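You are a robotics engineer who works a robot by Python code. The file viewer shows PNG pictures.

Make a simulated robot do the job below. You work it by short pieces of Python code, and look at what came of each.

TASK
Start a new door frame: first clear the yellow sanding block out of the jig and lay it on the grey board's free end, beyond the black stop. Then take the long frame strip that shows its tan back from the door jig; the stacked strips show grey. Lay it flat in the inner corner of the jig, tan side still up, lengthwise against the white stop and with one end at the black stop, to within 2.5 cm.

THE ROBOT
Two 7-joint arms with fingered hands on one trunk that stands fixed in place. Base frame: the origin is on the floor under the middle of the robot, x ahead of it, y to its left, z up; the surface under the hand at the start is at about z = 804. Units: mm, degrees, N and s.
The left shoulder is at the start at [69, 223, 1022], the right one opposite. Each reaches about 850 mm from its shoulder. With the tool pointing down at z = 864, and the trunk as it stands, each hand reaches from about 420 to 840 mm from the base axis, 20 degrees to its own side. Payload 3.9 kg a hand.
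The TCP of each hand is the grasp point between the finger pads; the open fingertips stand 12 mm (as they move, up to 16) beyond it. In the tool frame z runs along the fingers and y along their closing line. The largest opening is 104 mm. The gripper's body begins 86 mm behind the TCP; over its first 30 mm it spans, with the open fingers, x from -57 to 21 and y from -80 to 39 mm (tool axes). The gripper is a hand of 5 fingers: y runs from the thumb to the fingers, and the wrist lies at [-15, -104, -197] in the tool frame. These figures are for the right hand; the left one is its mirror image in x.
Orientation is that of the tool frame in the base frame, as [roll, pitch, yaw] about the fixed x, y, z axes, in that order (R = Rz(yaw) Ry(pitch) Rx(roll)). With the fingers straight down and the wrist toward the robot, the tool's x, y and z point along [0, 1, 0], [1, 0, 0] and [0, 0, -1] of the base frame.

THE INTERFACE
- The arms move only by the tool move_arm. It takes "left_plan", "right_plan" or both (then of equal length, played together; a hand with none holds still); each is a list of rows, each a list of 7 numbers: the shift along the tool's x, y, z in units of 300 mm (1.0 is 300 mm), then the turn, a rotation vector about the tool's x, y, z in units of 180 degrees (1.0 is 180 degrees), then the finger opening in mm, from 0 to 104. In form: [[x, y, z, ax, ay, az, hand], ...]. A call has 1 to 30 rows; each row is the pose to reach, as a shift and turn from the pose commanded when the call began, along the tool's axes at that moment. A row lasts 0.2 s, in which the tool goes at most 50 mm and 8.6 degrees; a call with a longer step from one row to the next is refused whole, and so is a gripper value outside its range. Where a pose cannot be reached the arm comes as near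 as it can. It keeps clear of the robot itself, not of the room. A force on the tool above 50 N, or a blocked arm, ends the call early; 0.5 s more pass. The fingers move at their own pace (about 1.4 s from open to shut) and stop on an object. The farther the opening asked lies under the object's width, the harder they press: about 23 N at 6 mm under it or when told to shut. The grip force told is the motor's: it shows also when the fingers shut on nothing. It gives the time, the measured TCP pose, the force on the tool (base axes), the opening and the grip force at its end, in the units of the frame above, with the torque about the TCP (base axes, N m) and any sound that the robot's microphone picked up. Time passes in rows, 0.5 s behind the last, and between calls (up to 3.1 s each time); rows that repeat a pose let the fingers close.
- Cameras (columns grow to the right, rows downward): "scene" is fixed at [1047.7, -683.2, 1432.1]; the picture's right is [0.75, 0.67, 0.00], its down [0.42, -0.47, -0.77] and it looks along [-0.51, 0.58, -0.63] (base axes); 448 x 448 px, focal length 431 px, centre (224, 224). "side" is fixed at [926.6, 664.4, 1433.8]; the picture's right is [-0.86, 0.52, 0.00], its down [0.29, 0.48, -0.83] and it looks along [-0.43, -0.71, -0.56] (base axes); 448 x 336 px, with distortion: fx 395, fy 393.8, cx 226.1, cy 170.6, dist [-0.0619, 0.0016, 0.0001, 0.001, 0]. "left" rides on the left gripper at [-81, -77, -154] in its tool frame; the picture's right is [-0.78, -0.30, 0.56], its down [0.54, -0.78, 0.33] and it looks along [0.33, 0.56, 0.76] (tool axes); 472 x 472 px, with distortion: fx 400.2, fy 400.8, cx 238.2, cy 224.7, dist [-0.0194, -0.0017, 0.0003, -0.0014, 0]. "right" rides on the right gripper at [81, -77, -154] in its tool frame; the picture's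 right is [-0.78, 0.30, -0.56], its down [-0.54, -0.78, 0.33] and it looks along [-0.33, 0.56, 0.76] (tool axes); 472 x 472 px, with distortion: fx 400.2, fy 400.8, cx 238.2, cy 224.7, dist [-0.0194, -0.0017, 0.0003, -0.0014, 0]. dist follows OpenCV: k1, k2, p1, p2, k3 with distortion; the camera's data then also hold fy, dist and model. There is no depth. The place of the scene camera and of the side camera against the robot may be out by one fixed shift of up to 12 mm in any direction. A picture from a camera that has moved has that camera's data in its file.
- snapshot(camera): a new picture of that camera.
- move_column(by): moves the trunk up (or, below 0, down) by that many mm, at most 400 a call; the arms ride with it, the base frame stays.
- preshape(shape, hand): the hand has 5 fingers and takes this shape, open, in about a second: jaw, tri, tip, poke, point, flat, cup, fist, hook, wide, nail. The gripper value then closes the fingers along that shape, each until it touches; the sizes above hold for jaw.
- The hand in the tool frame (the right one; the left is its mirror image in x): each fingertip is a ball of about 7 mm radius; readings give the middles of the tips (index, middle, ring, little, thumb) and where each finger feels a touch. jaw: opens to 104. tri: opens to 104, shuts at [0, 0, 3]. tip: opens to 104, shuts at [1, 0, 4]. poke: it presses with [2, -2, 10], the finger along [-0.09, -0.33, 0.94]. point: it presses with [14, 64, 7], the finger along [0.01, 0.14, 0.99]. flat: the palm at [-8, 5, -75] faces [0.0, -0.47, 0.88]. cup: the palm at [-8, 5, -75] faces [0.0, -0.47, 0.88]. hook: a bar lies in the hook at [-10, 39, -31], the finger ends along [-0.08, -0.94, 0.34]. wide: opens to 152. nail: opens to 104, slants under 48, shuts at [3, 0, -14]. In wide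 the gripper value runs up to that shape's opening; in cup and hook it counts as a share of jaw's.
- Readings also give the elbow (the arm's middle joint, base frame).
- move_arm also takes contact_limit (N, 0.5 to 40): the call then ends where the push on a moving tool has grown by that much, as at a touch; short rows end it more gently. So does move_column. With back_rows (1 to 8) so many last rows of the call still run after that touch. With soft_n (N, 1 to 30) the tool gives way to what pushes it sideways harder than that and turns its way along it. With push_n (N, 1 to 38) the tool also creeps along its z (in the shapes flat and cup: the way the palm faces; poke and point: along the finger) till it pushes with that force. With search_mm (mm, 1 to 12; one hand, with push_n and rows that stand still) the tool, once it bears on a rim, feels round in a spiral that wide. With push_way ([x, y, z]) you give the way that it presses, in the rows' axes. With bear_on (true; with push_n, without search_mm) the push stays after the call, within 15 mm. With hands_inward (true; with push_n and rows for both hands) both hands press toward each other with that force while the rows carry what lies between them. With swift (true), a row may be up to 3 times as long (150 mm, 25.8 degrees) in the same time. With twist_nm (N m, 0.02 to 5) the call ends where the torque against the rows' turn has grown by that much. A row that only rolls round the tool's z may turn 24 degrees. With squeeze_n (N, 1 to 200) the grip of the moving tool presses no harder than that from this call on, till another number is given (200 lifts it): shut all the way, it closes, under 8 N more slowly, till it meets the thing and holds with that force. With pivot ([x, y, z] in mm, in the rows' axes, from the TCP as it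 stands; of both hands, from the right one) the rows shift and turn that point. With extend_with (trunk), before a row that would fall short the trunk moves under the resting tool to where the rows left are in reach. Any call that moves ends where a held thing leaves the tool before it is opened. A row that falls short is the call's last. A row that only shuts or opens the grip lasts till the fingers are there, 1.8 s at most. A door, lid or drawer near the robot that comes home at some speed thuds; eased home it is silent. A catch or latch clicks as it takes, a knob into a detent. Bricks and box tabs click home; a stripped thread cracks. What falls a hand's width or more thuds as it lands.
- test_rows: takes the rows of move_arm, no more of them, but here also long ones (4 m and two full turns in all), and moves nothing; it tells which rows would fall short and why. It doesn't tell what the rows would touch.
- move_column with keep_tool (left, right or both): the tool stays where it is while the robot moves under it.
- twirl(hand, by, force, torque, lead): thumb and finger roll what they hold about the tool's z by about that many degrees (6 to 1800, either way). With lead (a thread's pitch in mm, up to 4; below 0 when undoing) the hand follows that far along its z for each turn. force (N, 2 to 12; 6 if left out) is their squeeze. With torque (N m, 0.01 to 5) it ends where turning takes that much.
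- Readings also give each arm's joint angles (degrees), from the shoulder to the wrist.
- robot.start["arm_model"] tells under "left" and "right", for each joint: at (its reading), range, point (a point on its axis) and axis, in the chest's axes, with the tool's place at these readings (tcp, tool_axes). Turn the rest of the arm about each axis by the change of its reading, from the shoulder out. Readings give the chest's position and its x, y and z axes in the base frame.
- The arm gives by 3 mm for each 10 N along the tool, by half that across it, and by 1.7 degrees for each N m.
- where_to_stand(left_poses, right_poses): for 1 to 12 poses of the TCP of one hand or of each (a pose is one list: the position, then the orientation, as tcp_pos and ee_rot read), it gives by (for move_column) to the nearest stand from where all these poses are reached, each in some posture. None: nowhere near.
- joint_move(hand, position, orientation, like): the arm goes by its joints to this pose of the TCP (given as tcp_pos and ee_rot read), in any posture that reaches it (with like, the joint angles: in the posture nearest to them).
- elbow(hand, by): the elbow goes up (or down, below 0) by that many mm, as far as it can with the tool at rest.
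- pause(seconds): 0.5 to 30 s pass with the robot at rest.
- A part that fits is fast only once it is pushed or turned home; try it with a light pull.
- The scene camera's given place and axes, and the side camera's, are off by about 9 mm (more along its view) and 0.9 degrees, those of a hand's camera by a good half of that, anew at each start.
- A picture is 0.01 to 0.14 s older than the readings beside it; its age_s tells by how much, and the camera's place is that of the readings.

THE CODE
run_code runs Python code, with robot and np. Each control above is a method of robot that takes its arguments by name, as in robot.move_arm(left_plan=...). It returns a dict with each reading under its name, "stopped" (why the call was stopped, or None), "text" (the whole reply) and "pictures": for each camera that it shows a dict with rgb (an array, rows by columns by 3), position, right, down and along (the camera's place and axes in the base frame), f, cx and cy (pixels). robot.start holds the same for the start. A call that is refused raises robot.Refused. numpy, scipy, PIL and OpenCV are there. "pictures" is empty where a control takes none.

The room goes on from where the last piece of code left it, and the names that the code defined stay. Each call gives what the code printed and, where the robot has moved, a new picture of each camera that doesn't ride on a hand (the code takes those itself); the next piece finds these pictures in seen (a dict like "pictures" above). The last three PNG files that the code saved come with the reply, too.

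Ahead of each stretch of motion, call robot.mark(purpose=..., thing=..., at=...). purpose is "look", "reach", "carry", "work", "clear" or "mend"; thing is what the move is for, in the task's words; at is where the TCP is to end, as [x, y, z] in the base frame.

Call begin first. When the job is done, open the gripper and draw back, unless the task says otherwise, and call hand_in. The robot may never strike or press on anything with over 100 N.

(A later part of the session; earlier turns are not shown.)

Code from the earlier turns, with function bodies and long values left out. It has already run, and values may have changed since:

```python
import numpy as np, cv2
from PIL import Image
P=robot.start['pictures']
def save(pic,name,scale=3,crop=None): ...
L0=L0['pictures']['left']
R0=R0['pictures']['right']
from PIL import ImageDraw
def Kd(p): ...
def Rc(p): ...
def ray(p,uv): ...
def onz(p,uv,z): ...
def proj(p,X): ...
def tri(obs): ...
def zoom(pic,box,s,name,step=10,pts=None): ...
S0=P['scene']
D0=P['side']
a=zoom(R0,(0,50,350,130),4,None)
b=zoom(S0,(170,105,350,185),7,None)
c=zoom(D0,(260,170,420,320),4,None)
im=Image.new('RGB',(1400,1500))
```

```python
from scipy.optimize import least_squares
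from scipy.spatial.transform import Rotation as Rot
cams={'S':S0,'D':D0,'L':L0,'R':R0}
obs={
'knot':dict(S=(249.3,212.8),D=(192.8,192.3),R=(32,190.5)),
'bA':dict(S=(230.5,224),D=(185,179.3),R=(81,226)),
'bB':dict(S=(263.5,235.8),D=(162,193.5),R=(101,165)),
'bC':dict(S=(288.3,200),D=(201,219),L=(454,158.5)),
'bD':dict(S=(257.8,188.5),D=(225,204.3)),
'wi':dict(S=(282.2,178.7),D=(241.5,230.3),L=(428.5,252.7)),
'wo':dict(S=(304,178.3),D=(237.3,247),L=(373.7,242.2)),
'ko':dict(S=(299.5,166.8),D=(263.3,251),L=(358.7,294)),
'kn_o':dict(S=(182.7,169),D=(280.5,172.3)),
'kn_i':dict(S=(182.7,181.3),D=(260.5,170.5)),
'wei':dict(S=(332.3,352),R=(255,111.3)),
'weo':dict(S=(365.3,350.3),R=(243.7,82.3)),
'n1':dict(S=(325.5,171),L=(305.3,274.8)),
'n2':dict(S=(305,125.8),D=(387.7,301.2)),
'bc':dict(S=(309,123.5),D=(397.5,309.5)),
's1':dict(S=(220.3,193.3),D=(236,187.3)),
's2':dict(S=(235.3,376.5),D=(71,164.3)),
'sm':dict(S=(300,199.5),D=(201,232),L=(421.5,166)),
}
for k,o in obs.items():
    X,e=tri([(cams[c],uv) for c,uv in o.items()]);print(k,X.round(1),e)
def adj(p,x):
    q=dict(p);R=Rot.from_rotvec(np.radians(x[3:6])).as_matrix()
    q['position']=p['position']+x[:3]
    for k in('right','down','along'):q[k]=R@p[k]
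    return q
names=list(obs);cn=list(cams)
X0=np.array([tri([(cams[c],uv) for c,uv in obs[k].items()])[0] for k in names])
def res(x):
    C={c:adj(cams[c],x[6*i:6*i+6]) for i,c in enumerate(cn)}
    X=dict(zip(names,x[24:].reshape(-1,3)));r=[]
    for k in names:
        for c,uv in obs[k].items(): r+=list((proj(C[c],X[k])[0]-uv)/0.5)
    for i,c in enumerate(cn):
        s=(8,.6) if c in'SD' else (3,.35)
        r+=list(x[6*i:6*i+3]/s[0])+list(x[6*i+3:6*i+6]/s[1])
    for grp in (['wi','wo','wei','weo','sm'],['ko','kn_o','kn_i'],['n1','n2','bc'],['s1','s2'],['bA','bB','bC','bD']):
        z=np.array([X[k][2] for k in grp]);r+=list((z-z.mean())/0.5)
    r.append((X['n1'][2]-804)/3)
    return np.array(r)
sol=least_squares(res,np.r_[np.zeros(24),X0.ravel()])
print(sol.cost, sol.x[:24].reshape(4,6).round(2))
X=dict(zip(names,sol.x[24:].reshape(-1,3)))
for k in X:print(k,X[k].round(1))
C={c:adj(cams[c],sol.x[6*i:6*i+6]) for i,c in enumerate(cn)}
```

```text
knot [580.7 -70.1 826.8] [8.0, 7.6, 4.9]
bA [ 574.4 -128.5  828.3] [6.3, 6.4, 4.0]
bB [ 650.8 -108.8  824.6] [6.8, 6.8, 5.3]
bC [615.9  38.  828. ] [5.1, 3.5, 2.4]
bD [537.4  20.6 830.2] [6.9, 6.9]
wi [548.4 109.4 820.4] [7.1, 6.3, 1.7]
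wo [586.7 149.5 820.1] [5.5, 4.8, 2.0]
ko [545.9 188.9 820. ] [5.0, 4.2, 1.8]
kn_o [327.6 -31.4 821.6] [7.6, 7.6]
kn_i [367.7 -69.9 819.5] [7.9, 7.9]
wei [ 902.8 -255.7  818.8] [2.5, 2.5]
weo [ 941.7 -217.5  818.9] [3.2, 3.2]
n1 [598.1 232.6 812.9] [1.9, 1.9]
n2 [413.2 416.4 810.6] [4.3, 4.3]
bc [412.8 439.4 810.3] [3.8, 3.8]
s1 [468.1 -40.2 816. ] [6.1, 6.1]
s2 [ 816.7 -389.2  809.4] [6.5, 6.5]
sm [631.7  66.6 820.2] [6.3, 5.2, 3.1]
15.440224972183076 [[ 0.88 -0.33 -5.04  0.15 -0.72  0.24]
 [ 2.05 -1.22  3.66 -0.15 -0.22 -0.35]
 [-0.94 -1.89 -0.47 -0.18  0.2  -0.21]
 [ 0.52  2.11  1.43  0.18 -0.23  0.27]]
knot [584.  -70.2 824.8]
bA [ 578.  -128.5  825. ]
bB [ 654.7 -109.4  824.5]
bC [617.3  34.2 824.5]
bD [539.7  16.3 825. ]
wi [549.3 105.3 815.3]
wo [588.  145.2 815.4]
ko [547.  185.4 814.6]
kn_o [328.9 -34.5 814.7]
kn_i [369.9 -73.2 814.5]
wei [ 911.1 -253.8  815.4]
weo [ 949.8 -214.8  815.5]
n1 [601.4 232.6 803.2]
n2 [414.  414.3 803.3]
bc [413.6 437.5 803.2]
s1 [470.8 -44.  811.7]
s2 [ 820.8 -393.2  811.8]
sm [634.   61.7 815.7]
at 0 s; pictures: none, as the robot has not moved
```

```python
from scipy.interpolate import CubicSpline, PchipInterpolator
from scipy.spatial.transform import Slerp
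O=X['wi'][:2].copy();U=(X['wei']-X['wi'])[:2];U/=np.linalg.norm(U);V=np.array([U[1],-U[0]])
def jig(p):d=np.array(p)[:2]-O;return np.array([d@U,d@V])
def base(u,v,z):return np.r_[O+u*U+v*V,z]
print(U,V)
for k in X:print(k,jig(X[k]).round(1))
for nm,uv in dict(t1=(198.5,181),t2=(203.5,409.5),s1=(220.3,193.3),s2=(235.3,376.5)).items():
    p=onz(C['S'],uv,811.7);print(nm,p.round(1),jig(p).round(1))
for uv in [(0,262),(100,241.5),(240,213.5),(0,316),(100,289.5),(279,240)]:
    print(uv,jig(onz(C['R'],uv,811.7)).round(1))
def Rof(e):return Rot.from_euler('xyz',e,degrees=True)
def down(yaw):return Rof([180,0,yaw])
state=robot.start
cmd={h:(np.array(state[h+'_tcp_pos'],float),Rof(state[h+'_ee_rot']),104.) for h in('left','right')}
def rows_from(start,poses):
    p0,R0_,_=start
    return [list(R0_.inv().apply(p-p0)/300)+list((R0_.inv()*R).as_rotvec()/np.pi)+[float(g)] for p,R,g in poses]
def path(start,wps,n=None,step=38,ang=6.5,ease=True):
    pts=[start]+[(np.array(p,float),R,g) for p,R,g in wps]
    Pp=np.array([p for p,_,_ in pts]);Rs=Rot.concatenate([R for _,R,_ in pts]);G=np.array([g for *_,g in pts],float)
    d=[max(np.linalg.norm(Pp[i+1]-Pp[i])/step,np.degrees((Rs[i].inv()*Rs[i+1]).magnitude())/ang,1e-3) for i in range(len(pts)-1)]
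    s=np.r_[0,np.cumsum(d)]
    f=PchipInterpolator(s,Pp) if len(pts)>2 else (lambda t:Pp[0]+(Pp[1]-Pp[0])*t/s[-1])
    sl=Slerp(s,Rs)
    if n is None:n=max(1,int(np.ceil(s[-1]*(1.25 if ease else 1))))
    t=np.arange(1,n+1)/n
    if ease:t=0.55*t+0.45*(0.5-0.5*np.cos(np.pi*t))
    t=np.clip(t*s[-1],0,s[-1])
    return [(f(x),sl(x),float(np.interp(x,s,G))) for x in t]
def show(r,hs=('left','right')):
    print('t',r['t'],'stopped',r['stopped'])
    for h in hs:
        print(h,*[f"{k}={r.get(h+'_'+k)}" for k in('tcp_pos','ee_rot','ft_force','wrist_torque','opening','grip_force','joint angles','elbow')])
def go(left=None,right=None,**kw):
    global state
    a={}
    if left:a['left_plan']=rows_from(cmd['left'],left)
    if right:a['right_plan']=rows_from(cmd['right'],right)
    r=robot.move_arm(**a,**kw);state=r
    for h,pl in(('left',left),('right',right)):
        if pl:
            if r['stopped'] or 'push_n' in kw: cmd[h]=(np.array(r[h+'_tcp_pos'],float),Rof(r[h+'_ee_rot']),pl[-1][2])
            else: cmd[h]=pl[-1]
    return r
def test(left=None,right=None):
    a={}
    if left:a['left_plan']=rows_from(cmd['left'],left)
    if right:a['right_plan']=rows_from(cmd['right'],right)
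    print(robot.test_rows(**a)['text'])
bc=np.mean([X[k] for k in('bA','bB','bC','bD')],0)
ax=(X['bD']-X['bA']+X['bC']-X['bB'])[:2];byaw=np.degrees(np.arctan2(ax[1],ax[0]));print(bc,byaw)
gL=np.r_[bc[:2]-4*ax/np.linalg.norm(ax),823]
put=base(-190,20,823);print(put)
pl=path(cmd['left'],[(gL+[0,0,75],down(byaw),104)])
pl2=[(gL,down(byaw),104),(gL+[0,0,60],down(byaw),104),((gL+put)/2+[0,0,60],down(byaw),104),(put+[0,0,60],down(byaw),104),(put,down(byaw),104),(put+[0,0,120],down(byaw),104)]
test(left=pl+pl2)
syaw=np.degrees(np.arctan2(U[1],U[0]))+180;print(syaw)
test(right=[(base(300,188,900),down(syaw),85),(base(300,188,819),down(syaw),85),(base(300,50,840),down(syaw),85),(base(300,28,819),down(syaw),85)])
```

```text
[ 0.70975334 -0.70445028] [-0.70445028 -0.70975334]
knot [148.3 100.2]
bA [185.1 145.7]
bB [226.1  78.2]
bC [98.3  2.6]
bD [55.9 69.9]
wi [0. 0.]
wo [ -0.7 -55.6]
ko [-58.1 -55.2]
kn_o [-57.9 254.5]
kn_i [ -1.6 253.1]
wei [509.8   0. ]
weo [509.8 -54.9]
n1 [ -52.6 -127. ]
n2 [-313.7 -124. ]
bc [-330.4 -140.2]
s1 [ 49.5 161.3]
s2 [543.9 162.6]
sm [ 90.8 -28.7]
t1 [394.9 -42.5 811.7] [ -5.4 213.6]
t2 [ 821.  -465.1  811.7] [594.6 213.4]
s1 [471.7 -44.5 811.7] [ 50.5 161. ]
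s2 [ 820.7 -393.1  811.7] [543.8 162.5]
(0, 262) [107.3 163. ]
(100, 241.5) [204.5 162.6]
(240, 213.5) [406.5 162.5]
(0, 316) [ 96.6 212.4]
(100, 289.5) [189.7 213.3]
(279, 240) [459.5 213.3]
[597.41004765 -46.83787839 824.78571143] 104.70589257104938
[400.34223617 224.98096733 823.        ]
left hand would fall short: row 16, 17 (row 16: joint 4 at its end (1 is at the shoulder); short by 50.0 mm and 0.0 degrees; another posture of the arm reaches the last pose; with extend_with the robot looks for a place from which the rows are in reach)
left fingertips at the last pose, as now bent (base frame): [[457.0, 236.0, 941.0], [454.0, 253.0, 940.0], [450.0, 269.0, 944.0], [444.0, 283.0, 963.0], [343.0, 212.0, 942.0]]
135.21485020185787
right hand would fall short: row 1, 2, 3, 4 (row 1: joint 7 at its end (1 is at the shoulder); short by 60.0 mm and 12.0 degrees; another posture of the arm reaches the last pose; with extend_with the robot looks for a place from which the rows are in reach)
right fingertips at the last pose, as now bent (base frame): [[778.0, -79.0, 818.0], [791.0, -91.0, 817.0], [803.0, -102.0, 821.0], [812.0, -114.0, 840.0], [700.0, -167.0, 819.0]]
at 0 s; pictures: scene, side
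```

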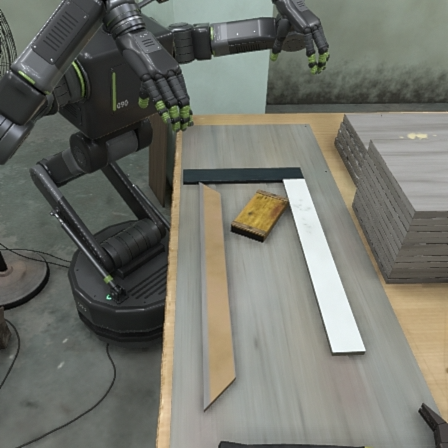

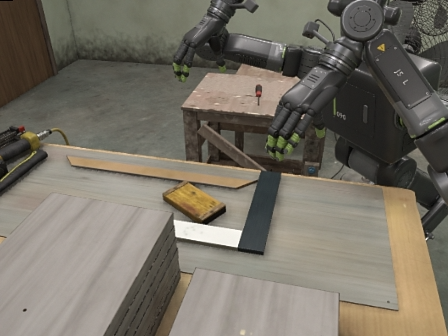

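```python
AM=robot.start['arm_model']
def fk(h,q,chest=None,full=False):
    m=AM[h];st=chest or state
    cp=np.array(st['chest position'],float);cR=np.array(st['chest axes'],float).T
    R=np.eye(3);t=np.zeros(3);pts=[]
    for i in range(7):
        p=np.array(m['point'][i]);a=np.array(m['axis'][i]);a=a/np.linalg.norm(a)
        pts.append(cp+cR@(R@p+t))
        Ri=Rot.from_rotvec(a*np.radians(q[i]-m['at'][i])).as_matrix()
        t=t+R@(p-Ri@p);R=R@Ri
    pos=cp+cR@(R@np.array(m['tcp'])+t);Rt=cR@R@np.array(m['tool_axes']).T
    return (pos,Rot.from_matrix(Rt),pts) if full else (pos,Rot.from_matrix(Rt))
def ik(h,p,R,q0,w=0.02,chest=None,fix=None):
    lo,hi=np.array(AM[h]['range']).T
    def f(q):
        pp,RR=fk(h,q,chest)
        r=np.r_[pp-p,np.degrees((RR*R.inv()).as_rotvec())*5,w*(q-q0)]
        if fix:r=np.r_[r,(q[fix[0]]-fix[1])*1]
        return r
    s=least_squares(f,np.clip(q0,lo+1e-3,hi-1e-3),bounds=(lo,hi))
    return s.x,np.linalg.norm(s.fun[:3]),np.linalg.norm(s.fun[3:6])/5
qR=np.array(state['right_joint angles']);qL=np.array(state['left_joint angles'])
print(fk('right',qR)[0],fk('left',qL)[0])
for nm,p in (('pick',base(297,188,819)),('put',base(297,45,819))):
    print(nm,p.round())
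    for j3 in(-90,-70,-50,-30,-10):
        q,e,a=ik('right',p,down(syaw),qR,fix=(2,j3));print(q.round(),round(e,1),round(a,1),fk('right',q,full=True)[2][3].round())
for nm,p,y in (('pick',gL,byaw),('put',put,byaw),('put',put,90),('put',put,135),('put',base(-170,-20,823),byaw),('put',base(-190,-30,823),120),('up',put+[30,0,150],byaw)):
    print(nm,p.round(),y)
    for j3 in(-70,-50,-30):
        q,e,a=ik('left',p,down(y),qL,fix=(2,j3));print(q.round(),round(e,1),round(a,1),fk('left',q,full=True)[2][3].round())
```

```text
[ 470.34824564 -199.13812664 1079.63924157] [ 487.62495424  191.89817685 1075.28540546]
pick [ 628. -237.  819.]
[ 107.   52.  -99.   95.  -97.   47. -172.] 29.2 9.5 [ 285. -469. 1038.]
[  98.   52.  -86.   95. -102.   54. -172.] 31.2 9.9 [ 284. -470. 1008.]
[  89.   52.  -74.   96. -106.   59. -172.] 33.7 10.5 [ 283. -467.  982.]
[  83.   50.  -65.   97. -109.   64. -172.] 36.5 11.2 [ 282. -463.  959.]
[  78.   49.  -57.   98. -112.   68. -172.] 39.4 11.9 [ 281. -458.  940.]
put [ 728. -136.  819.]
[ 105.   30.  -98.   72.  -95.   45. -172.] 35.4 10.9 [ 362. -369. 1036.]
[ 100.   30.  -89.   72. -102.   50. -172.] 36.9 11.2 [ 361. -371. 1012.]
[  95.   30.  -80.   73. -107.   55. -172.] 38.9 11.7 [ 360. -370.  991.]
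[  91.   30.  -73.   73. -112.   59. -172.] 41.2 12.3 [ 359. -368.  972.]
[  87.   29.  -66.   74. -116.   62. -172.] 43.7 12.9 [ 357. -364.  955.]
pick [598. -51. 823.] 104.70589257104938
[  87.    1.  -70.   79.   33. -101.   78.] 0.0 0.0 [387. 211. 945.]
[  73.   -7.  -50.   79.   10. -107.   62.] 0.0 0.0 [359. 169. 880.]
[  62.  -20.  -30.   79.  -17. -106.   43.] 0.0 0.0 [313. 102. 841.]
put [400. 225. 823.] 104.70589257104938
[  83.   62.  -70.  144.   51. -100.   89.] 4.7 0.6 [233. 504. 975.]
[  65.   57.  -50.  144.   46. -109.   81.] 4.7 0.7 [232. 489. 919.]
[  53.   50.  -35.  144.   41. -115.   72.] 5.9 0.8 [224. 467. 867.]
put [400. 225. 823.] 90
[ 83.  69. -70. 144.  53. -86.  73.] 4.2 0.6 [198. 523. 986.]
[ 65.  65. -50. 144.  51. -93.  68.] 4.2 0.6 [199. 514. 943.]
[  49.   55.  -30.  144.   47. -103.   59.] 4.2 0.6 [200. 487. 878.]
put [400. 225. 823.] 135
[  97.   52.  -85.  140.   59. -115.  124.] 4.0 1.6 [ 283.  471. 1006.]
[  91.   55.  -78.  140.   57. -115.  120.] 9.6 3.4 [271. 480. 987.]
[  82.   57.  -68.  140.   53. -115.  114.] 17.1 5.4 [254. 488. 963.]
put [443. 239. 823.] 104.70589257104938
[ 83.  63. -70. 137.  50. -95.  83.] 0.0 0.0 [229. 507. 977.]
[  66.   58.  -50.  137.   45. -103.   75.] 0.0 0.0 [228. 493. 924.]
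[  50.   46.  -30.  137.   37. -113.   63.] 0.0 0.0 [228. 454. 851.]
put [436. 260. 823.] 120
[  83.   61.  -70.  137.   49. -105.   96.] 0.0 0.0 [235. 503. 975.]
[  66.   56.  -50.  137.   43. -113.   88.] 0.0 0.0 [234. 488. 920.]
[  57.   54.  -39.  137.   40. -115.   81.] 5.0 1.3 [224. 480. 889.]
up [430. 225. 973.] 104.70589257104938
[ 114.   58.  -70.  132.   77. -106.   82.] 0.0 0.0 [ 254.  490. 1071.]
[ 100.   54.  -53.  132.   73. -115.   79.] 0.9 0.3 [ 276.  479. 1029.]
[  96.   54.  -49.  132.   72. -115.   77.] 5.1 1.8 [ 272.  481. 1015.]
at 0 s; pictures: none, as the robot has not moved
```

```python
def lean(yaw,ty=0,tx=0):return down(yaw)*Rot.from_euler('yx',[ty,tx],degrees=True)
for nm,p in (('pick',base(297,188,819)),('put',base(297,28,819))):
    for ty in(-8,-12,-15,-18,-22):
        for j3 in (-80,-55):
            q,e,a=ik('right',p,lean(syaw,ty),qR,fix=(2,j3));print(nm,ty,q.round(),round(e,1),round(a,1))
qf=np.array([80,50,-60,95,70,-60,-10.])
for nm,p in (('hov',base(297,188,960)),('pick',base(297,188,819)),('put',base(297,28,819))):
    q,e,a=ik('right',p,down(syaw),qf,fix=(2,-60));print(nm,q.round(),e,a)
    if nm=='hov':qh=q
for t in np.linspace(0,1,11):
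    p,R,pts=fk('right',qR+(qh-qR)*t,full=True);print(round(t,1),p.round(),R.as_matrix()[:,2].round(2),R.as_matrix()[:,1].round(2),(p+R.apply([81,-77,-154])).round())
```

```text
pick -8 [ 104.   52.  -95.   97. -105.   49. -172.] 21.3 7.0
pick -8 [  93.   52.  -80.   98. -111.   57. -172.] 25.1 8.0
pick -12 [ 103.   52.  -95.   98. -109.   50. -172.] 17.1 5.6
pick -12 [  92.   52.  -80.   99. -115.   57. -172.] 21.4 6.9
pick -15 [ 103.   52.  -94.   99. -112.   50. -172.] 14.2 4.7
pick -15 [  92.   52.  -80.  100. -118.   57. -172.] 18.8 6.1
pick -18 [ 102.   52.  -93.   99. -115.   51. -172.] 11.5 3.8
pick -18 [  91.   52.  -80.  101. -121.   57. -172.] 16.4 5.4
pick -22 [ 100.   53.  -92.  101. -119.   52. -172.] 8.2 2.8
pick -22 [  90.   52.  -79.  103. -125.   58. -172.] 13.5 4.5
put -8 [ 104.   27.  -97.   69. -103.   46. -172.] 28.8 8.8
put -8 [  98.   27.  -86.   70. -111.   52. -172.] 31.6 9.6
put -12 [ 104.   26.  -98.   70. -106.   46. -172.] 24.2 7.5
put -12 [  98.   27.  -86.   71. -114.   52. -172.] 27.4 8.4
put -15 [ 104.   26.  -98.   70. -109.   46. -172.] 20.9 6.5
put -15 [  98.   27.  -87.   71. -117.   52. -172.] 24.4 7.6
put -18 [ 104.   26.  -98.   70. -112.   46. -172.] 17.6 5.5
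put -18 [  97.   26.  -87.   72. -120.   52. -172.] 21.5 6.8
put -22 [ 103.   25.  -97.   70. -116.   47. -172.] 13.6 4.3
put -22 [  97.   26.  -86.   73. -124.   53. -172.] 17.9 5.8
hov [100.  44. -60.  75.  90. -81. -15.] 0.004397738859683 0.0010795756769783828
pick [ 83.  47. -60.  81.  85. -67. -17.] 0.0028513954504624105 0.000759378529066565
put [ 92.  15. -60.  38.  79. -66. -29.] 0.02363009427948024 0.0037185556151678517
0.0 [ 470. -199. 1080.] [-0.  0. -1.] [ 1.  0. -0.] [ 393. -118. 1234.]
0.1 [ 448. -108. 1089.] [-0.21  0.42 -0.88] [ 0.97  0.17 -0.15] [ 398. -113. 1272.]
0.2 [ 417.  -40. 1147.] [-0.45  0.74 -0.5 ] [ 0.89  0.34 -0.31] [ 423. -132. 1313.]
0.3 [ 412.  -17. 1241.] [-0.54  0.84  0.08] [ 0.73  0.51 -0.44] [ 472. -171. 1335.]
0.4 [ 455.  -42. 1334.] [-0.34  0.68  0.64] [ 0.52  0.71 -0.48] [ 531. -216. 1320.]
0.5 [ 543. -104. 1383.] [0.1  0.34 0.93] [ 0.31  0.88 -0.36] [ 581. -251. 1269.]
0.6 [ 647. -176. 1361.] [ 0.59 -0.02  0.8 ] [ 0.19  0.98 -0.11] [ 604. -266. 1199.]
0.7 [ 726. -234. 1271.] [ 0.91 -0.27  0.31] [0.23 0.96 0.15] [ 595. -261. 1136.]
0.8 [ 750. -260. 1146.] [ 0.89 -0.31 -0.32] [0.41 0.86 0.3 ] [ 566. -247. 1100.]
0.9 [ 712. -256. 1030.] [ 0.54 -0.18 -0.82] [0.61 0.76 0.23] [ 535. -235. 1096.]
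1.0 [ 628. -237.  960.] [ 0. -0. -1.] [0.7  0.71 0.  ] [ 516. -235. 1114.]
at 0 s; pictures: none, as the robot has not moved
```

```python
RL=down(byaw)
hov=gL+[0,3,45]
pl=path(cmd['left'],[(gL+[-25,85,110],down(byaw-3),104),(hov,RL,104)])
rp,rR,_=cmd['right']
rpts=[rp+rR.apply(x) for x in ([6,58,3],[-11,58,4],[0,-60,2],[6,65,-30],[10,40,-80],[0,-50,-40],[0,-50,-100],[81,-77,-154])]
for p,R,g in pl+[(gL,RL,0)]:
    c=p+R.apply([-81,-77,-154]);w=p+R.apply([15,-104,-197])
    print(p.round(),round(min(np.linalg.norm(c-x) for x in rpts)),round(min(np.linalg.norm(w-x) for x in rpts)))
for u,v in((-190,0),(-185,-20),(-180,-40)):
    put=base(u,v,823);print(put)
    test(left=pl+[(gL,RL,104),(gL+[0,10,40],RL,104),((gL+put)/2+[0,0,50],RL,104),(put+[0,0,40],RL,104),(put,RL,104),(put+[0,0,50],RL,104),(put+[25,15,120],RL,104)])
```

```text
[ 498.  176. 1060.] 218 312
[ 509.  159. 1044.] 204 292
[ 522.  139. 1025.] 191 269
[ 536.  116. 1004.] 181 246
[549.  90. 981.] 178 224
[562.  63. 957.] 169 207
[573.  36. 935.] 139 196
[582.  11. 914.] 111 192
[589. -13. 895.] 90 180
[595. -32. 880.] 78 158
[598. -48. 868.] 74 141
[598. -51. 823.] 109 148
[414.43124169 239.1760342  823.        ]
every row is in reach
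left fingertips at the last pose, as now bent (base frame): [[496.0, 265.0, 941.0], [493.0, 282.0, 940.0], [490.0, 299.0, 944.0], [483.0, 312.0, 963.0], [382.0, 241.0, 942.0]]
[432.06901394 249.84884968 823.        ]
every row is in reach
left fingertips at the last pose, as now bent (base frame): [[514.0, 276.0, 941.0], [510.0, 293.0, 940.0], [507.0, 309.0, 944.0], [500.0, 323.0, 963.0], [399.0, 252.0, 942.0]]
[449.70678618 260.52166516 823.        ]
every row is in reach
left fingertips at the last pose, as now bent (base frame): [[531.0, 287.0, 941.0], [528.0, 303.0, 940.0], [525.0, 320.0, 944.0], [518.0, 334.0, 963.0], [417.0, 263.0, 942.0]]
at 0 s; pictures: scene, side
```

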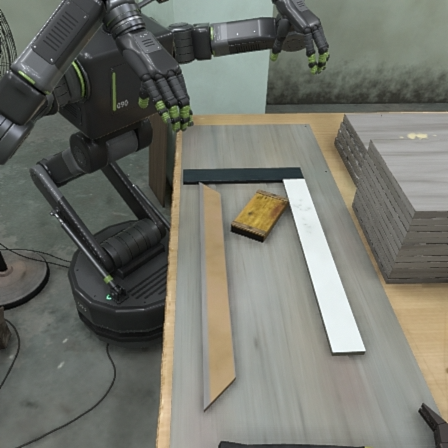

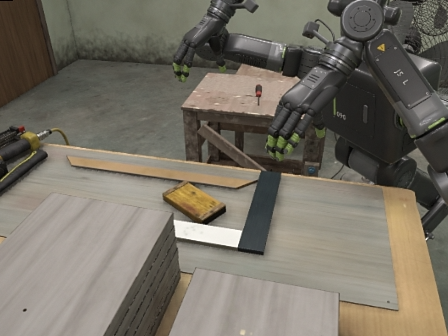

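```python
robot.mark(purpose='reach',thing='yellow sanding block',at=[round(float(x)) for x in gL])
r=go(left=pl);show(r)
print(r['text'])
L1=robot.snapshot(camera='left')['pictures']['left']
R1=robot.snapshot(camera='right')['pictures']['right']
zoom(L1,(0,0,472,472),3,'a.png',step=20,pts=proj(L1,[X[k] for k in('bA','bB','bC','bD','knot','wi','sm','s1')]))
```

```text
t 3.5 stopped None
left tcp_pos=[596.9, -44.4, 868.5] ee_rot=[-179.8, 0.2, 104.7] ft_force=[-0.2, 0.0, -0.1] wrist_torque=[-0.05, 0.01, -0.03] opening=103.7 grip_force=0.1 joint angles=[103.9, 5.1, -84.2, 80.4, 53.9, -94.8, 86.6] elbow=[396.0, 232.6, 1033.2]
right tcp_pos=[471.5, -202.3, 1076.4] ee_rot=[-179.9, -0.2, 90.0] ft_force=[0.1, 0.1, -0.1] wrist_torque=[-0.02, -0.03, -0.02] opening=103.6 grip_force=0.1 joint angles=[112.3, 43.4, -50.5, 110.8, -101.9, 115.2, -122.0] elbow=[310.7, -437.2, 1080.5]
t: 3.5
left_tcp_pos: [596.9, -44.4, 868.5]
left_ee_rot: [-179.8, 0.2, 104.7]
left_ft_force: [-0.2, 0.0, -0.1]
left_wrist_torque: [-0.05, 0.01, -0.03]
left_opening: 103.7
left_grip_force: 0.1
left_shape: jaw
left_fingertips: [[-6.7, 57.6, 2.8], [10.8, 59.9, 4.3], [28.3, 59.9, 0.5], [42.4, 56.6, -18.5], [-0.6, -58.6, 2.4]]
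left_joint angles: [103.9, 5.1, -84.2, 80.4, 53.9, -94.8, 86.6]
left_elbow: [396.0, 232.6, 1033.2]
right_tcp_pos: [471.5, -202.3, 1076.4]
right_ee_rot: [-179.9, -0.2, 90.0]
right_ft_force: [0.1, 0.1, -0.1]
right_wrist_torque: [-0.02, -0.03, -0.02]
right_opening: 103.6
right_grip_force: 0.1
right_shape: jaw
right_fingertips: [[6.0, 58.3, 3.5], [-11.4, 58.5, 4.4], [-28.4, 58.6, 0.8], [-42.5, 56.5, -19.1], [0.5, -60.0, 1.6]]
right_joint angles: [112.3, 43.4, -50.5, 110.8, -101.9, 115.2, -122.0]
right_elbow: [310.7, -437.2, 1080.5]
left joints allow a turn about the tool's z of: [140.0, -60.0]
trunk travel left (down, up): [-150.0, 241.0]
chest position: [30.0, -1.3, 1029.8]
chest axes: [[0.9782, 0.0005, -0.2076], [0.0, 1.0, 0.0024], [0.2076, -0.0023, 0.9782]]
at 4 s; pictures: scene, side, a.png
```

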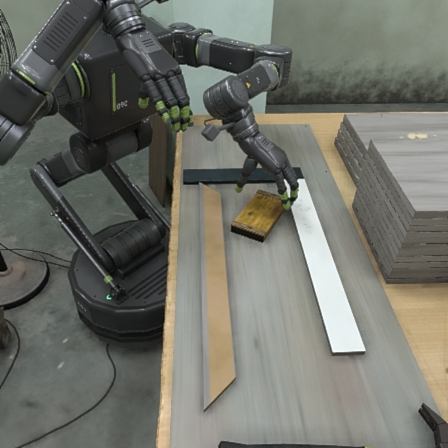

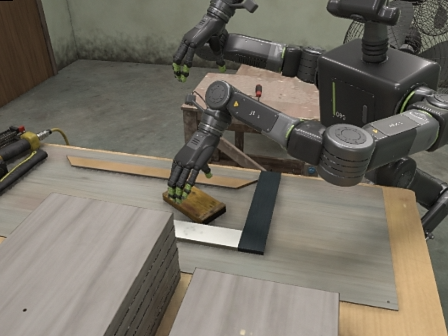

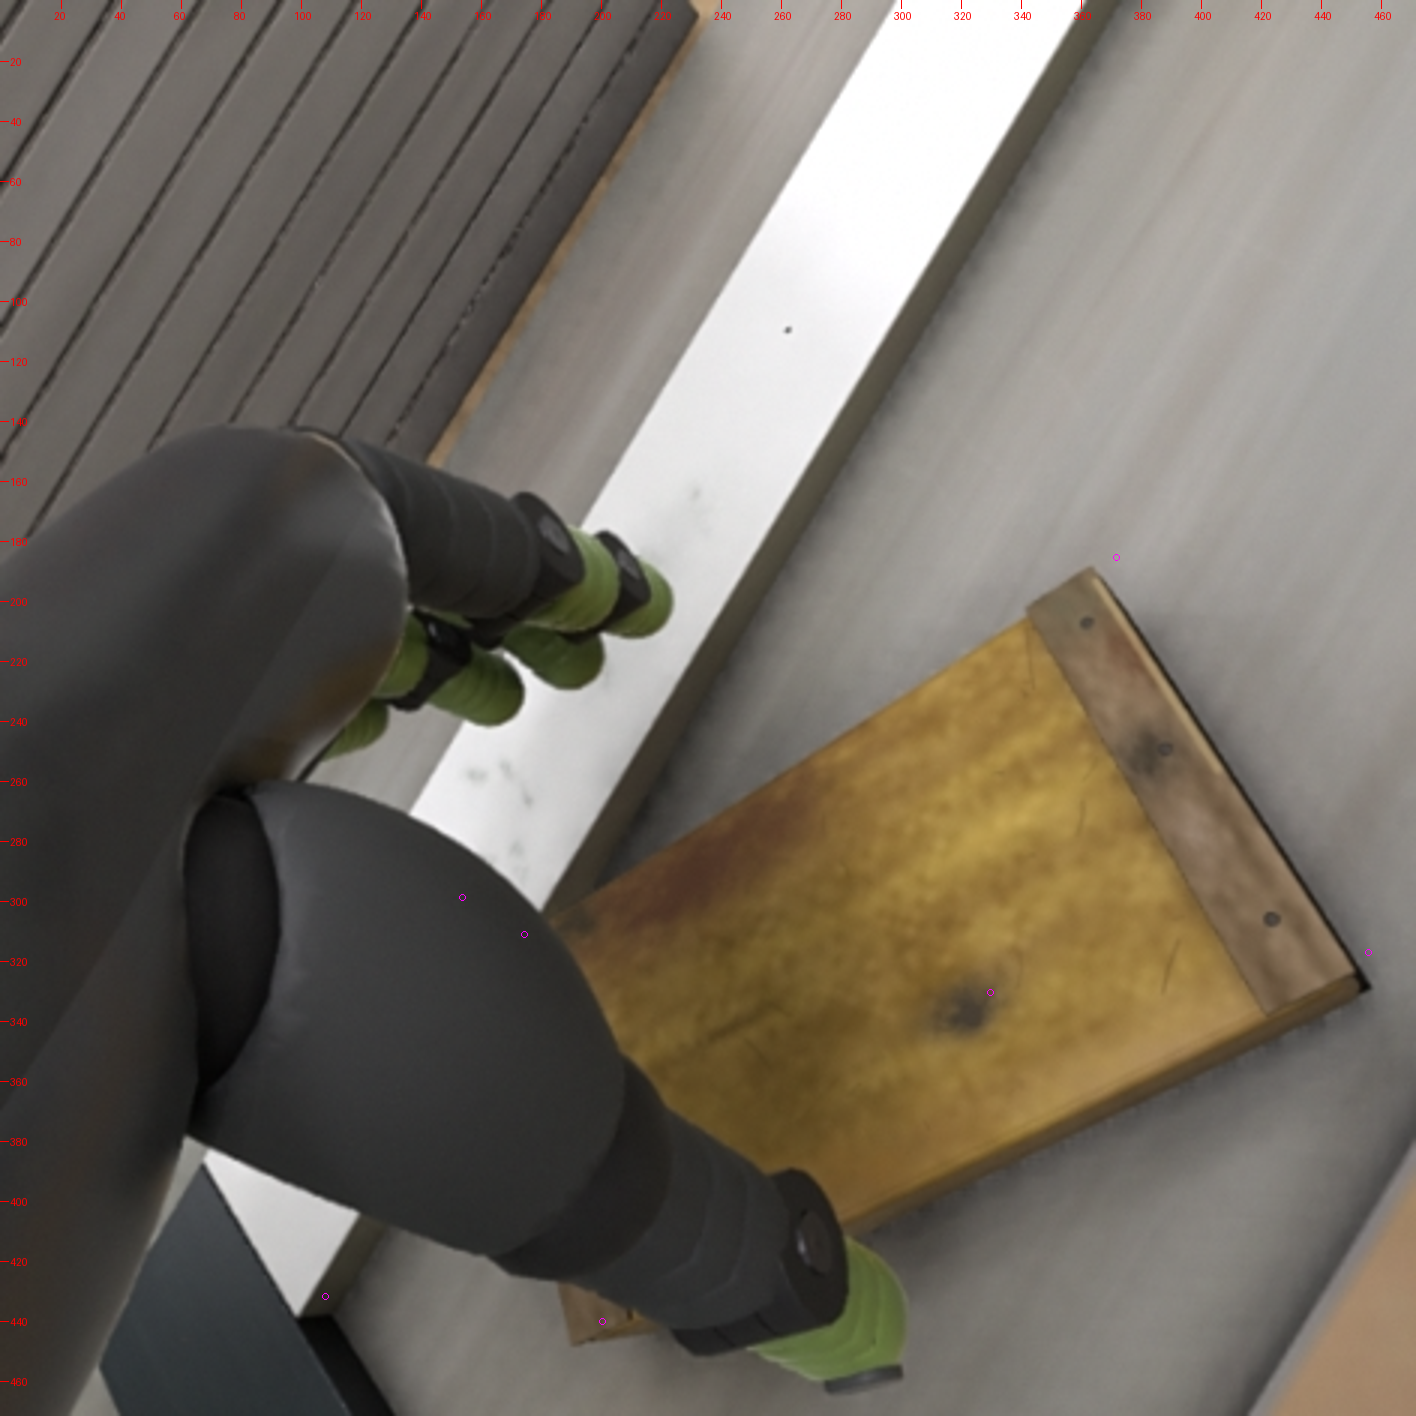

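```python
def tips(r,h):
    return np.array(r[h+'_tcp_pos'])+Rof(r[h+'_ee_rot']).apply(np.array(r[h+'_fingertips']))
st1=r
print(proj(L1,tips(r,'left')).round(1))
S1=seen['scene'];D1=seen['side']
a=zoom(L1,(120,160,240,260),6,None,pts=proj(L1,tips(r,'left')))
b=zoom(L1,(220,380,340,472),6,None,pts=proj(L1,tips(r,'left')))
c=zoom(S1,(225,165,315,225),8,None,pts=proj(C['S'],tips(r,'left')))
d=zoom(D1,(155,160,245,220),8,None,pts=proj(C['D'],tips(r,'left')))
im=Image.new('RGB',(1440,1090));im.paste(a,(0,0));im.paste(b,(720,0));im.paste(c,(0,605));im.paste(d,(720,605));im.save('a.png')
```

```text
[[219.4 203.9]
 [196.6 218.8]
 [169.9 232.9]
 [128.9 240.2]
 [286.3 432.8]]
at 4 s; pictures: a.png
```

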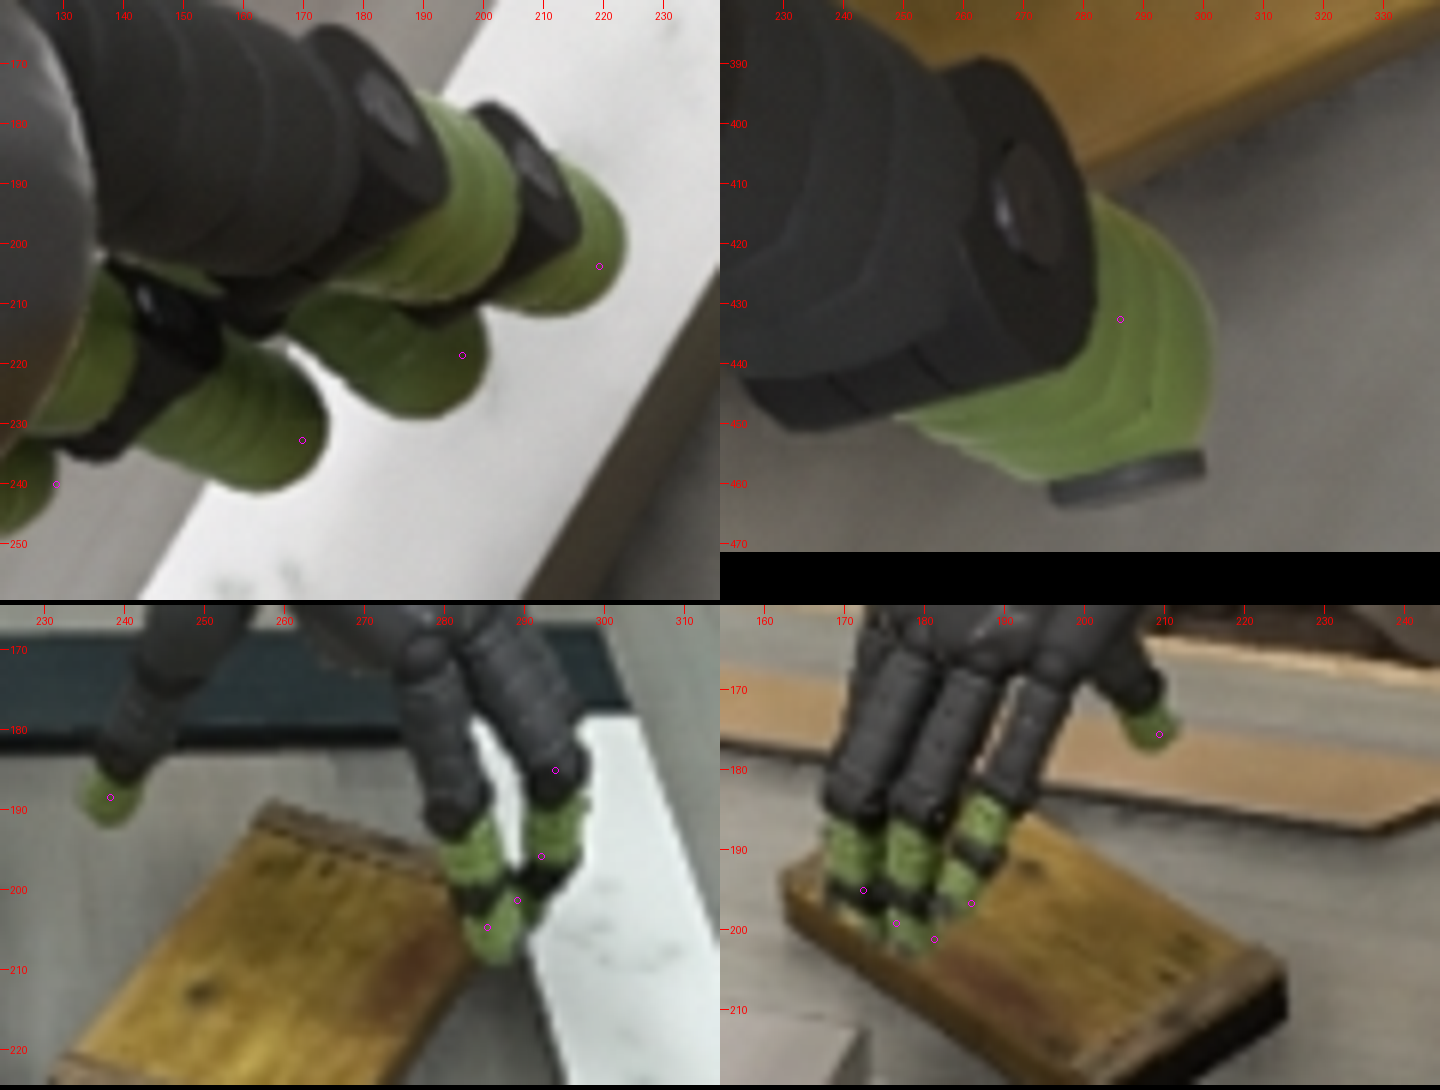

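```python
cams.update(L1=L1)
camtype={'S':'S','D':'D','L':'L','L1':'L','R':'R'}
for k,uv in dict(knot=(321,336.5),bA=(451,324),bB=(363.5,188.5),bD=(190.5,447.5),wi=(99,437.5),wo=(67.5,387)).items():obs[k]['L1']=uv
obs['wn']=dict(L1=(262,109.5),R=(97.5,90.7))
obs['sm2']=dict(L1=(158,258),L=(417,138),D=(185.7,233.5),S=(307.5,208))
obs['bn1']=dict(L1=(361.7,207),R=(94,169.5));obs['bn2']=dict(L1=(423.3,305.7),R=(79.3,215))
t1=tips(st1,'left')
fixed=[('L1',t1[0],(211,199.5),1.5),('L1',t1[1],(188.5,216.5),1.5),('L1',t1[2],(162,229),1.5),('L1',t1[4],(281,438),3),
('S',t1[4],(238,188.5),.7),('S',t1[0],(286,206),.8),('D',t1[4],(208.3,174.5),.7),('D',t1[3],(183.5,196.5),1),('D',t1[2],(178.5,200.5),1)]
t0=tips(robot.start,'right')
fixed+=[('R',t0[0],(261,206),1.5),('R',t0[1],(284,223),1.5),('R',t0[2],(310,235),1.5)]
print(proj(R0,t0).round(1))
groups=[['wi','wo','wei','weo','sm','wn','sm2'],['ko','kn_o','kn_i'],['n1','n2','bc'],['s1','s2'],['bA','bB','bC','bD','bn1','bn2']]
def adjc(p,x):
    Rm=Rc(p).T;return adj(p,np.r_[Rm@x[:3],Rm@x[3:6]])
zfix=[]
def BA(zprior=4):
    global X,C,mount
    names=list(obs);ty=['S','D','L','R']
    X0=np.array([tri([(cams[c],uv) for c,uv in obs[k].items()])[0] for k in names])
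    def mk(x):return {c:adjc(cams[c],x[6*ty.index(camtype[c]):][:6]) for c in cams}
    def res(x):
        Cc=mk(x);Xx=dict(zip(names,x[24:].reshape(-1,3)));r=[]
        for k in names:
            for c,uv in obs[k].items(): r+=list((proj(Cc[c],Xx[k])[0]-uv)/(0.5 if c in('S','D') else 1.0))
        for c,p,uv,s in fixed:r+=list((proj(Cc[c],p)[0]-uv)/s)
        for i,c in enumerate(ty):
            s=(8,.6) if c in'SD' else (3,.4)
            r+=list(x[6*i:6*i+3]/s[0])+list(x[6*i+3:6*i+6]/s[1])
        for grp in groups:
            z=np.array([Xx[k][2] for k in grp]);r+=list((z-z.mean())/0.5)
        r.append((Xx['n1'][2]-804)/zprior)
        return np.array(r)
    sol=least_squares(res,np.r_[np.zeros(24),X0.ravel()],loss='soft_l1',f_scale=2)
    mount=dict(zip(ty,sol.x[:24].reshape(4,6)));print(sol.cost,sol.x[:24].reshape(4,6).round(2))
    X=dict(zip(names,sol.x[24:].reshape(-1,3)));C=mk(sol.x)
    for k in X:print(k,X[k].round(1))
BA(20)
bc=np.mean([X[k] for k in('bA','bB','bC','bD')],0)
ax=(X['bD']-X['bA']+X['bC']-X['bB'])[:2];print(bc,np.degrees(np.arctan2(ax[1],ax[0])))
```

```text
[[257.4 203.1]
 [279.7 220.4]
 [305.4 234.1]
 [347.8 239.4]
 [188.9 434.7]]
23.25692538959126 [[-0.58  0.81  7.59 -0.48  0.26 -0.63]
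 [ 1.48 -0.42  1.49  0.05  0.14  0.47]
 [ 1.77  0.56  5.25 -0.32  0.58  0.43]
 [-0.59  0.55 -3.56  0.48 -0.56  0.1 ]]
knot [580.9 -67.  823.6]
bA [ 574.5 -126.1  823.8]
bB [ 651.4 -106.2  823.4]
bC [614.2  37.1 823.5]
bD [537.   19.6 824. ]
wi [547.1 108.1 814.1]
wo [585.  147.7 814. ]
ko [544.7 187.5 813.5]
kn_o [326.6 -31.6 813.5]
kn_i [367.4 -70.2 813.3]
wei [ 907.5 -250.4  814.1]
weo [ 946.2 -211.1  814.2]
n1 [598.8 233.8 802. ]
n2 [412.2 415.8 802. ]
bc [411.8 438.9 802. ]
s1 [468.1 -41.1 810.5]
s2 [ 816.9 -389.6  810.5]
sm [630.2  64.9 814.2]
wn [746.  -51.6 814.1]
sm2 [662.   50.8 814.2]
bn1 [ 641.2 -102.9  823.7]
bn2 [ 584.5 -117.7  823.7]
[594.26015151 -43.90128189 823.68973499] 104.49384765416382
at 4 s; pictures: none, as the robot has not moved
```

```python
def sync(h,g=None):
    cmd[h]=(np.array(state[h+'_tcp_pos'],float),Rof(state[h+'_ee_rot']),cmd[h][2] if g is None else g)
sync('left')
RL=down(104.5);gL=np.array([595.3,-48,821.5])
pl=path(cmd['left'],[(gL,RL,104)],n=4)+[(gL,RL,68)]
robot.mark(purpose='reach',thing='yellow sanding block',at=[595,-48,822])
r=go(left=pl);print(r['text'])
L2=robot.snapshot(camera='left')['pictures']['left'];save(L2,'a.png',2)
```

```text
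t: 6.0
left_tcp_pos: [595.4, -47.9, 822.1]
left_ee_rot: [179.9, -0.1, 104.6]
left_ft_force: [-0.3, -0.6, 0.3]
left_wrist_torque: [-0.02, 0.1, -0.04]
left_opening: 74.7
left_grip_force: 23.4
left_shape: jaw
left_fingertips: [[-6.0, 44.6, 3.6], [11.3, 45.4, 3.9], [28.4, 45.6, 0.3], [41.8, 42.2, -12.4], [-0.9, -43.8, 3.3]]
left_touch: [[-5.7, 41.2, 3.9], [10.8, 40.0, 2.9], [27.3, 40.9, -0.1], -, [-0.3, -38.0, 3.5]]
left_joint angles: [100.1, 4.7, -87.8, 80.9, 50.7, -91.7, 89.6]
left_elbow: [400.3, 229.6, 1011.1]
right_tcp_pos: [471.6, -202.3, 1076.4]
right_ee_rot: [-179.9, -0.2, 90.0]
right_ft_force: [0.5, 0.2, -0.5]
right_wrist_torque: [-0.02, 0.04, 0.0]
right_opening: 103.6
right_grip_force: 0.1
right_shape: jaw
right_fingertips: [[6.0, 58.3, 3.5], [-11.4, 58.5, 4.4], [-28.4, 58.6, 0.8], [-42.5, 56.5, -19.1], [0.5, -60.0, 1.6]]
right_joint angles: [112.2, 43.4, -50.5, 110.8, -101.9, 115.1, -122.0]
right_elbow: [310.7, -437.2, 1080.5]
left joints allow a turn about the tool's z of: [140.0, -60.0]
trunk travel left (down, up): [-150.0, 241.0]
chest position: [30.0, -1.3, 1030.0]
chest axes: [[0.9783, 0.0005, -0.2073], [0.0, 1.0, 0.0024], [0.2073, -0.0024, 0.9783]]
at 6 s; pictures: scene, side, a.png
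```

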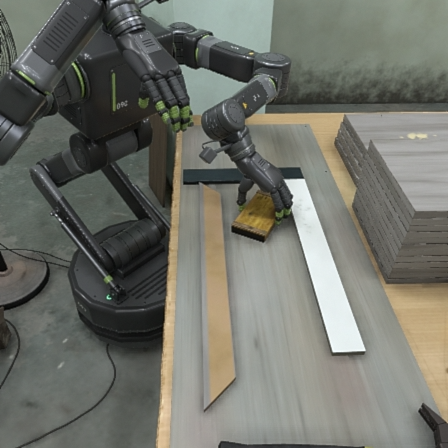

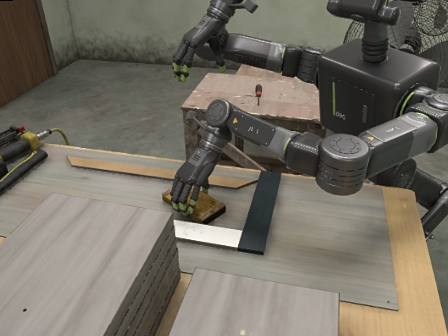

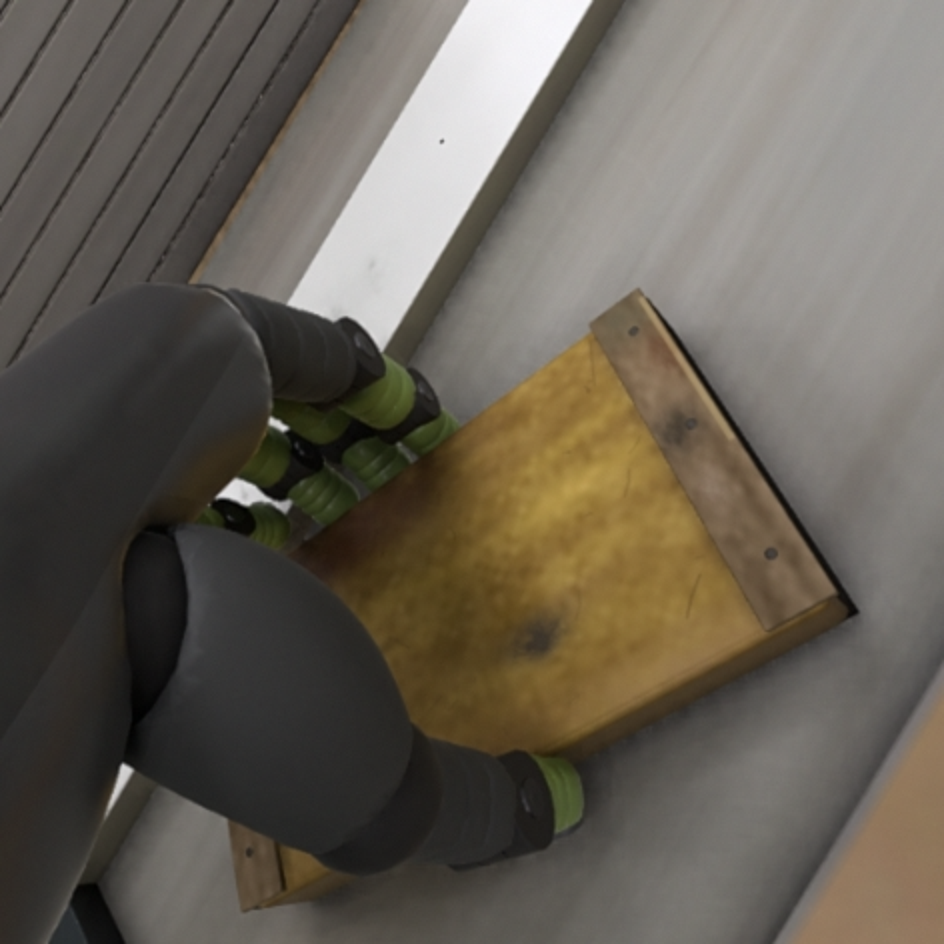

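```python
sync('left',68)
p0=cmd['left'][0]
put=base(-188,-8,822);print(put)
d=put-p0;d[2]=0
pl=path(cmd['left'],[(p0+0.02*d+[0,0,32],RL,68),(p0+0.2*d+[0,0,55],RL,68),(p0+0.75*d+[0,0,55],RL,68),(p0+0.97*d+[0,0,30],RL,68),(put+[0,0,7],RL,68)],step=32)
for p,_,_ in pl:print(p.round())
robot.mark(purpose='carry',thing='yellow sanding block',at=[round(float(x)) for x in put])
r=go(left=pl);print(r['text'])
L3=robot.snapshot(camera='left')['pictures']['left'];save(L3,'a.png',2)
```

```text
[421.48635059 243.44516039 822.        ]
[594. -46. 839.]
[592. -42. 854.]
[584. -30. 866.]
[571.  -7. 875.]
[557.  17. 877.]
[542.  41. 877.]
[527.  66. 877.]
[511.  93. 877.]
[495. 119. 877.]
[480. 145. 877.]
[466. 169. 877.]
[452. 193. 874.]
[439. 215. 866.]
[429. 230. 856.]
[424. 239. 845.]
[421. 243. 829.]
t: 10.4
left_tcp_pos: [422.4, 244.2, 828.2]
left_ee_rot: [179.8, 0.0, 104.7]
left_ft_force: [-0.1, -0.4, -1.6]
left_wrist_torque: [0.0, -0.03, 0.01]
left_opening: 74.5
left_grip_force: 23.4
left_shape: jaw
left_fingertips: [[-6.0, 44.6, 3.6], [11.3, 45.4, 3.9], [27.9, 44.9, -0.2], [41.8, 42.2, -12.4], [-0.3, -43.9, 2.7]]
left_touch: [[-6.1, 41.0, 4.3], [11.2, 40.8, 4.0], [26.9, 39.9, 0.3], -, [-0.1, -39.0, 4.0]]
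left_joint angles: [95.8, 67.0, -82.0, 141.4, 53.0, -92.0, 87.1]
left_elbow: [213.1, 515.8, 1008.8]
right_tcp_pos: [470.6, -201.8, 1076.9]
right_ee_rot: [-180.0, -0.2, 90.1]
right_ft_force: [-1.0, -0.5, -0.6]
right_wrist_torque: [0.01, -0.01, -0.03]
right_opening: 103.6
right_grip_force: 0.1
right_shape: jaw
right_fingertips: [[6.0, 58.3, 3.5], [-11.4, 58.5, 4.4], [-28.4, 58.6, 0.8], [-42.5, 56.5, -19.1], [0.5, -60.0, 1.6]]
right_joint angles: [112.3, 43.6, -50.3, 110.8, -101.8, 115.2, -122.2]
right_elbow: [312.4, -438.1, 1080.2]
left joints allow a turn about the tool's z of: [250.0, -80.0]
trunk travel left (down, up): [-150.0, 241.0]
chest position: [30.6, -0.9, 1029.8]
chest axes: [[0.9782, 0.0001, -0.2079], [0.0, 1.0, 0.0006], [0.2079, -0.0006, 0.9782]]
at 10 s; pictures: scene, side, a.png
```

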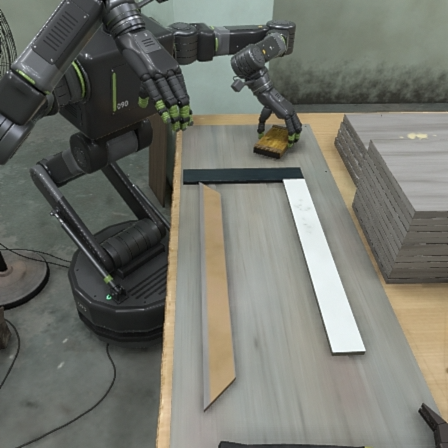

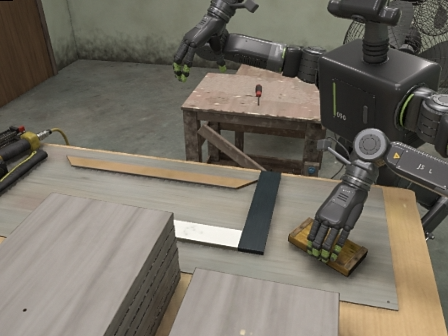

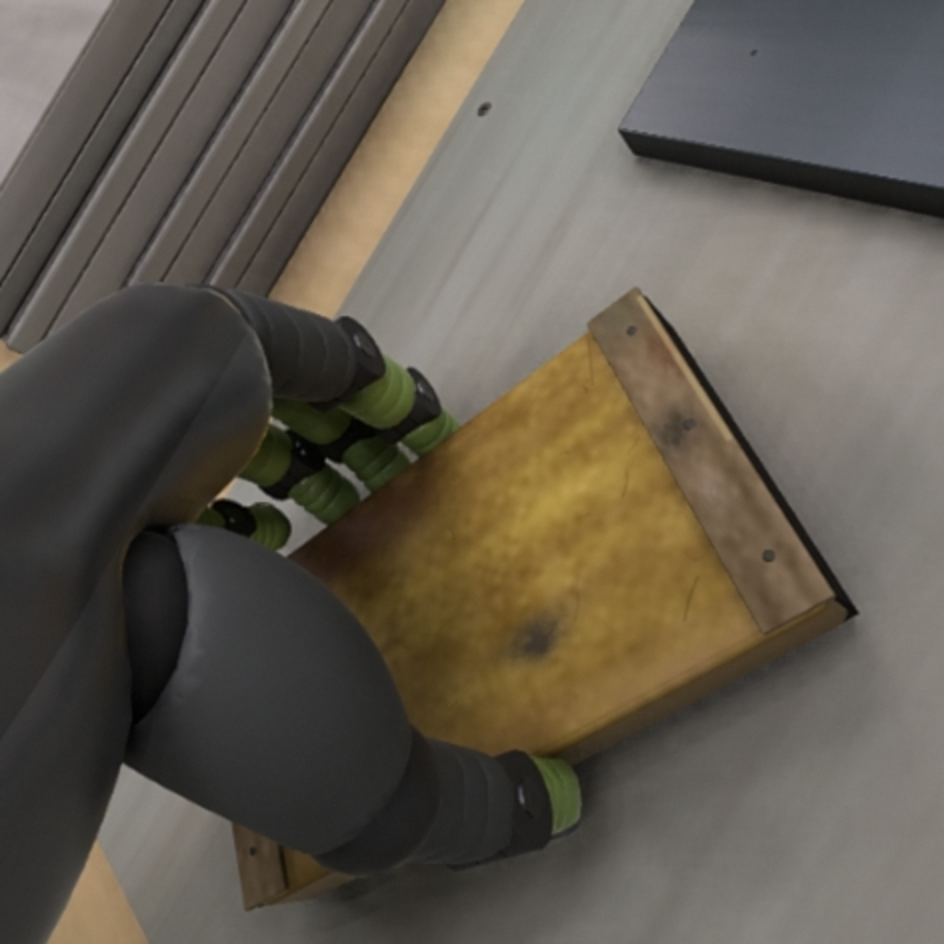

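```python
sync('left',68)
p0,Rn,_=cmd['left']
robot.mark(purpose='carry',thing='yellow sanding block',at=[422,244,822])
r=go(left=[(p0-[0,0,k],Rn,68) for k in(3,5.5,7.5,9.5)],contact_limit=3);show(r,['left'])
```

```text
t 11.7 stopped stopped in row 4 (left hand): the force on the tool changed by as much as was asked; the commanded pose now lies on the row's line, as far along as the tool got
left tcp_pos=[422.4, 242.6, 822.6] ee_rot=[179.9, -0.1, 104.7] ft_force=[0.0, 0.4, -1.4] wrist_torque=[0.02, 0.05, 0.0] opening=74.4 grip_force=23.7 joint angles=[96.1, 66.7, -84.2, 141.2, 51.7, -91.1, 87.9] elbow=[219.6, 516.7, 1006.6]
at 12 s; pictures: scene, side
```

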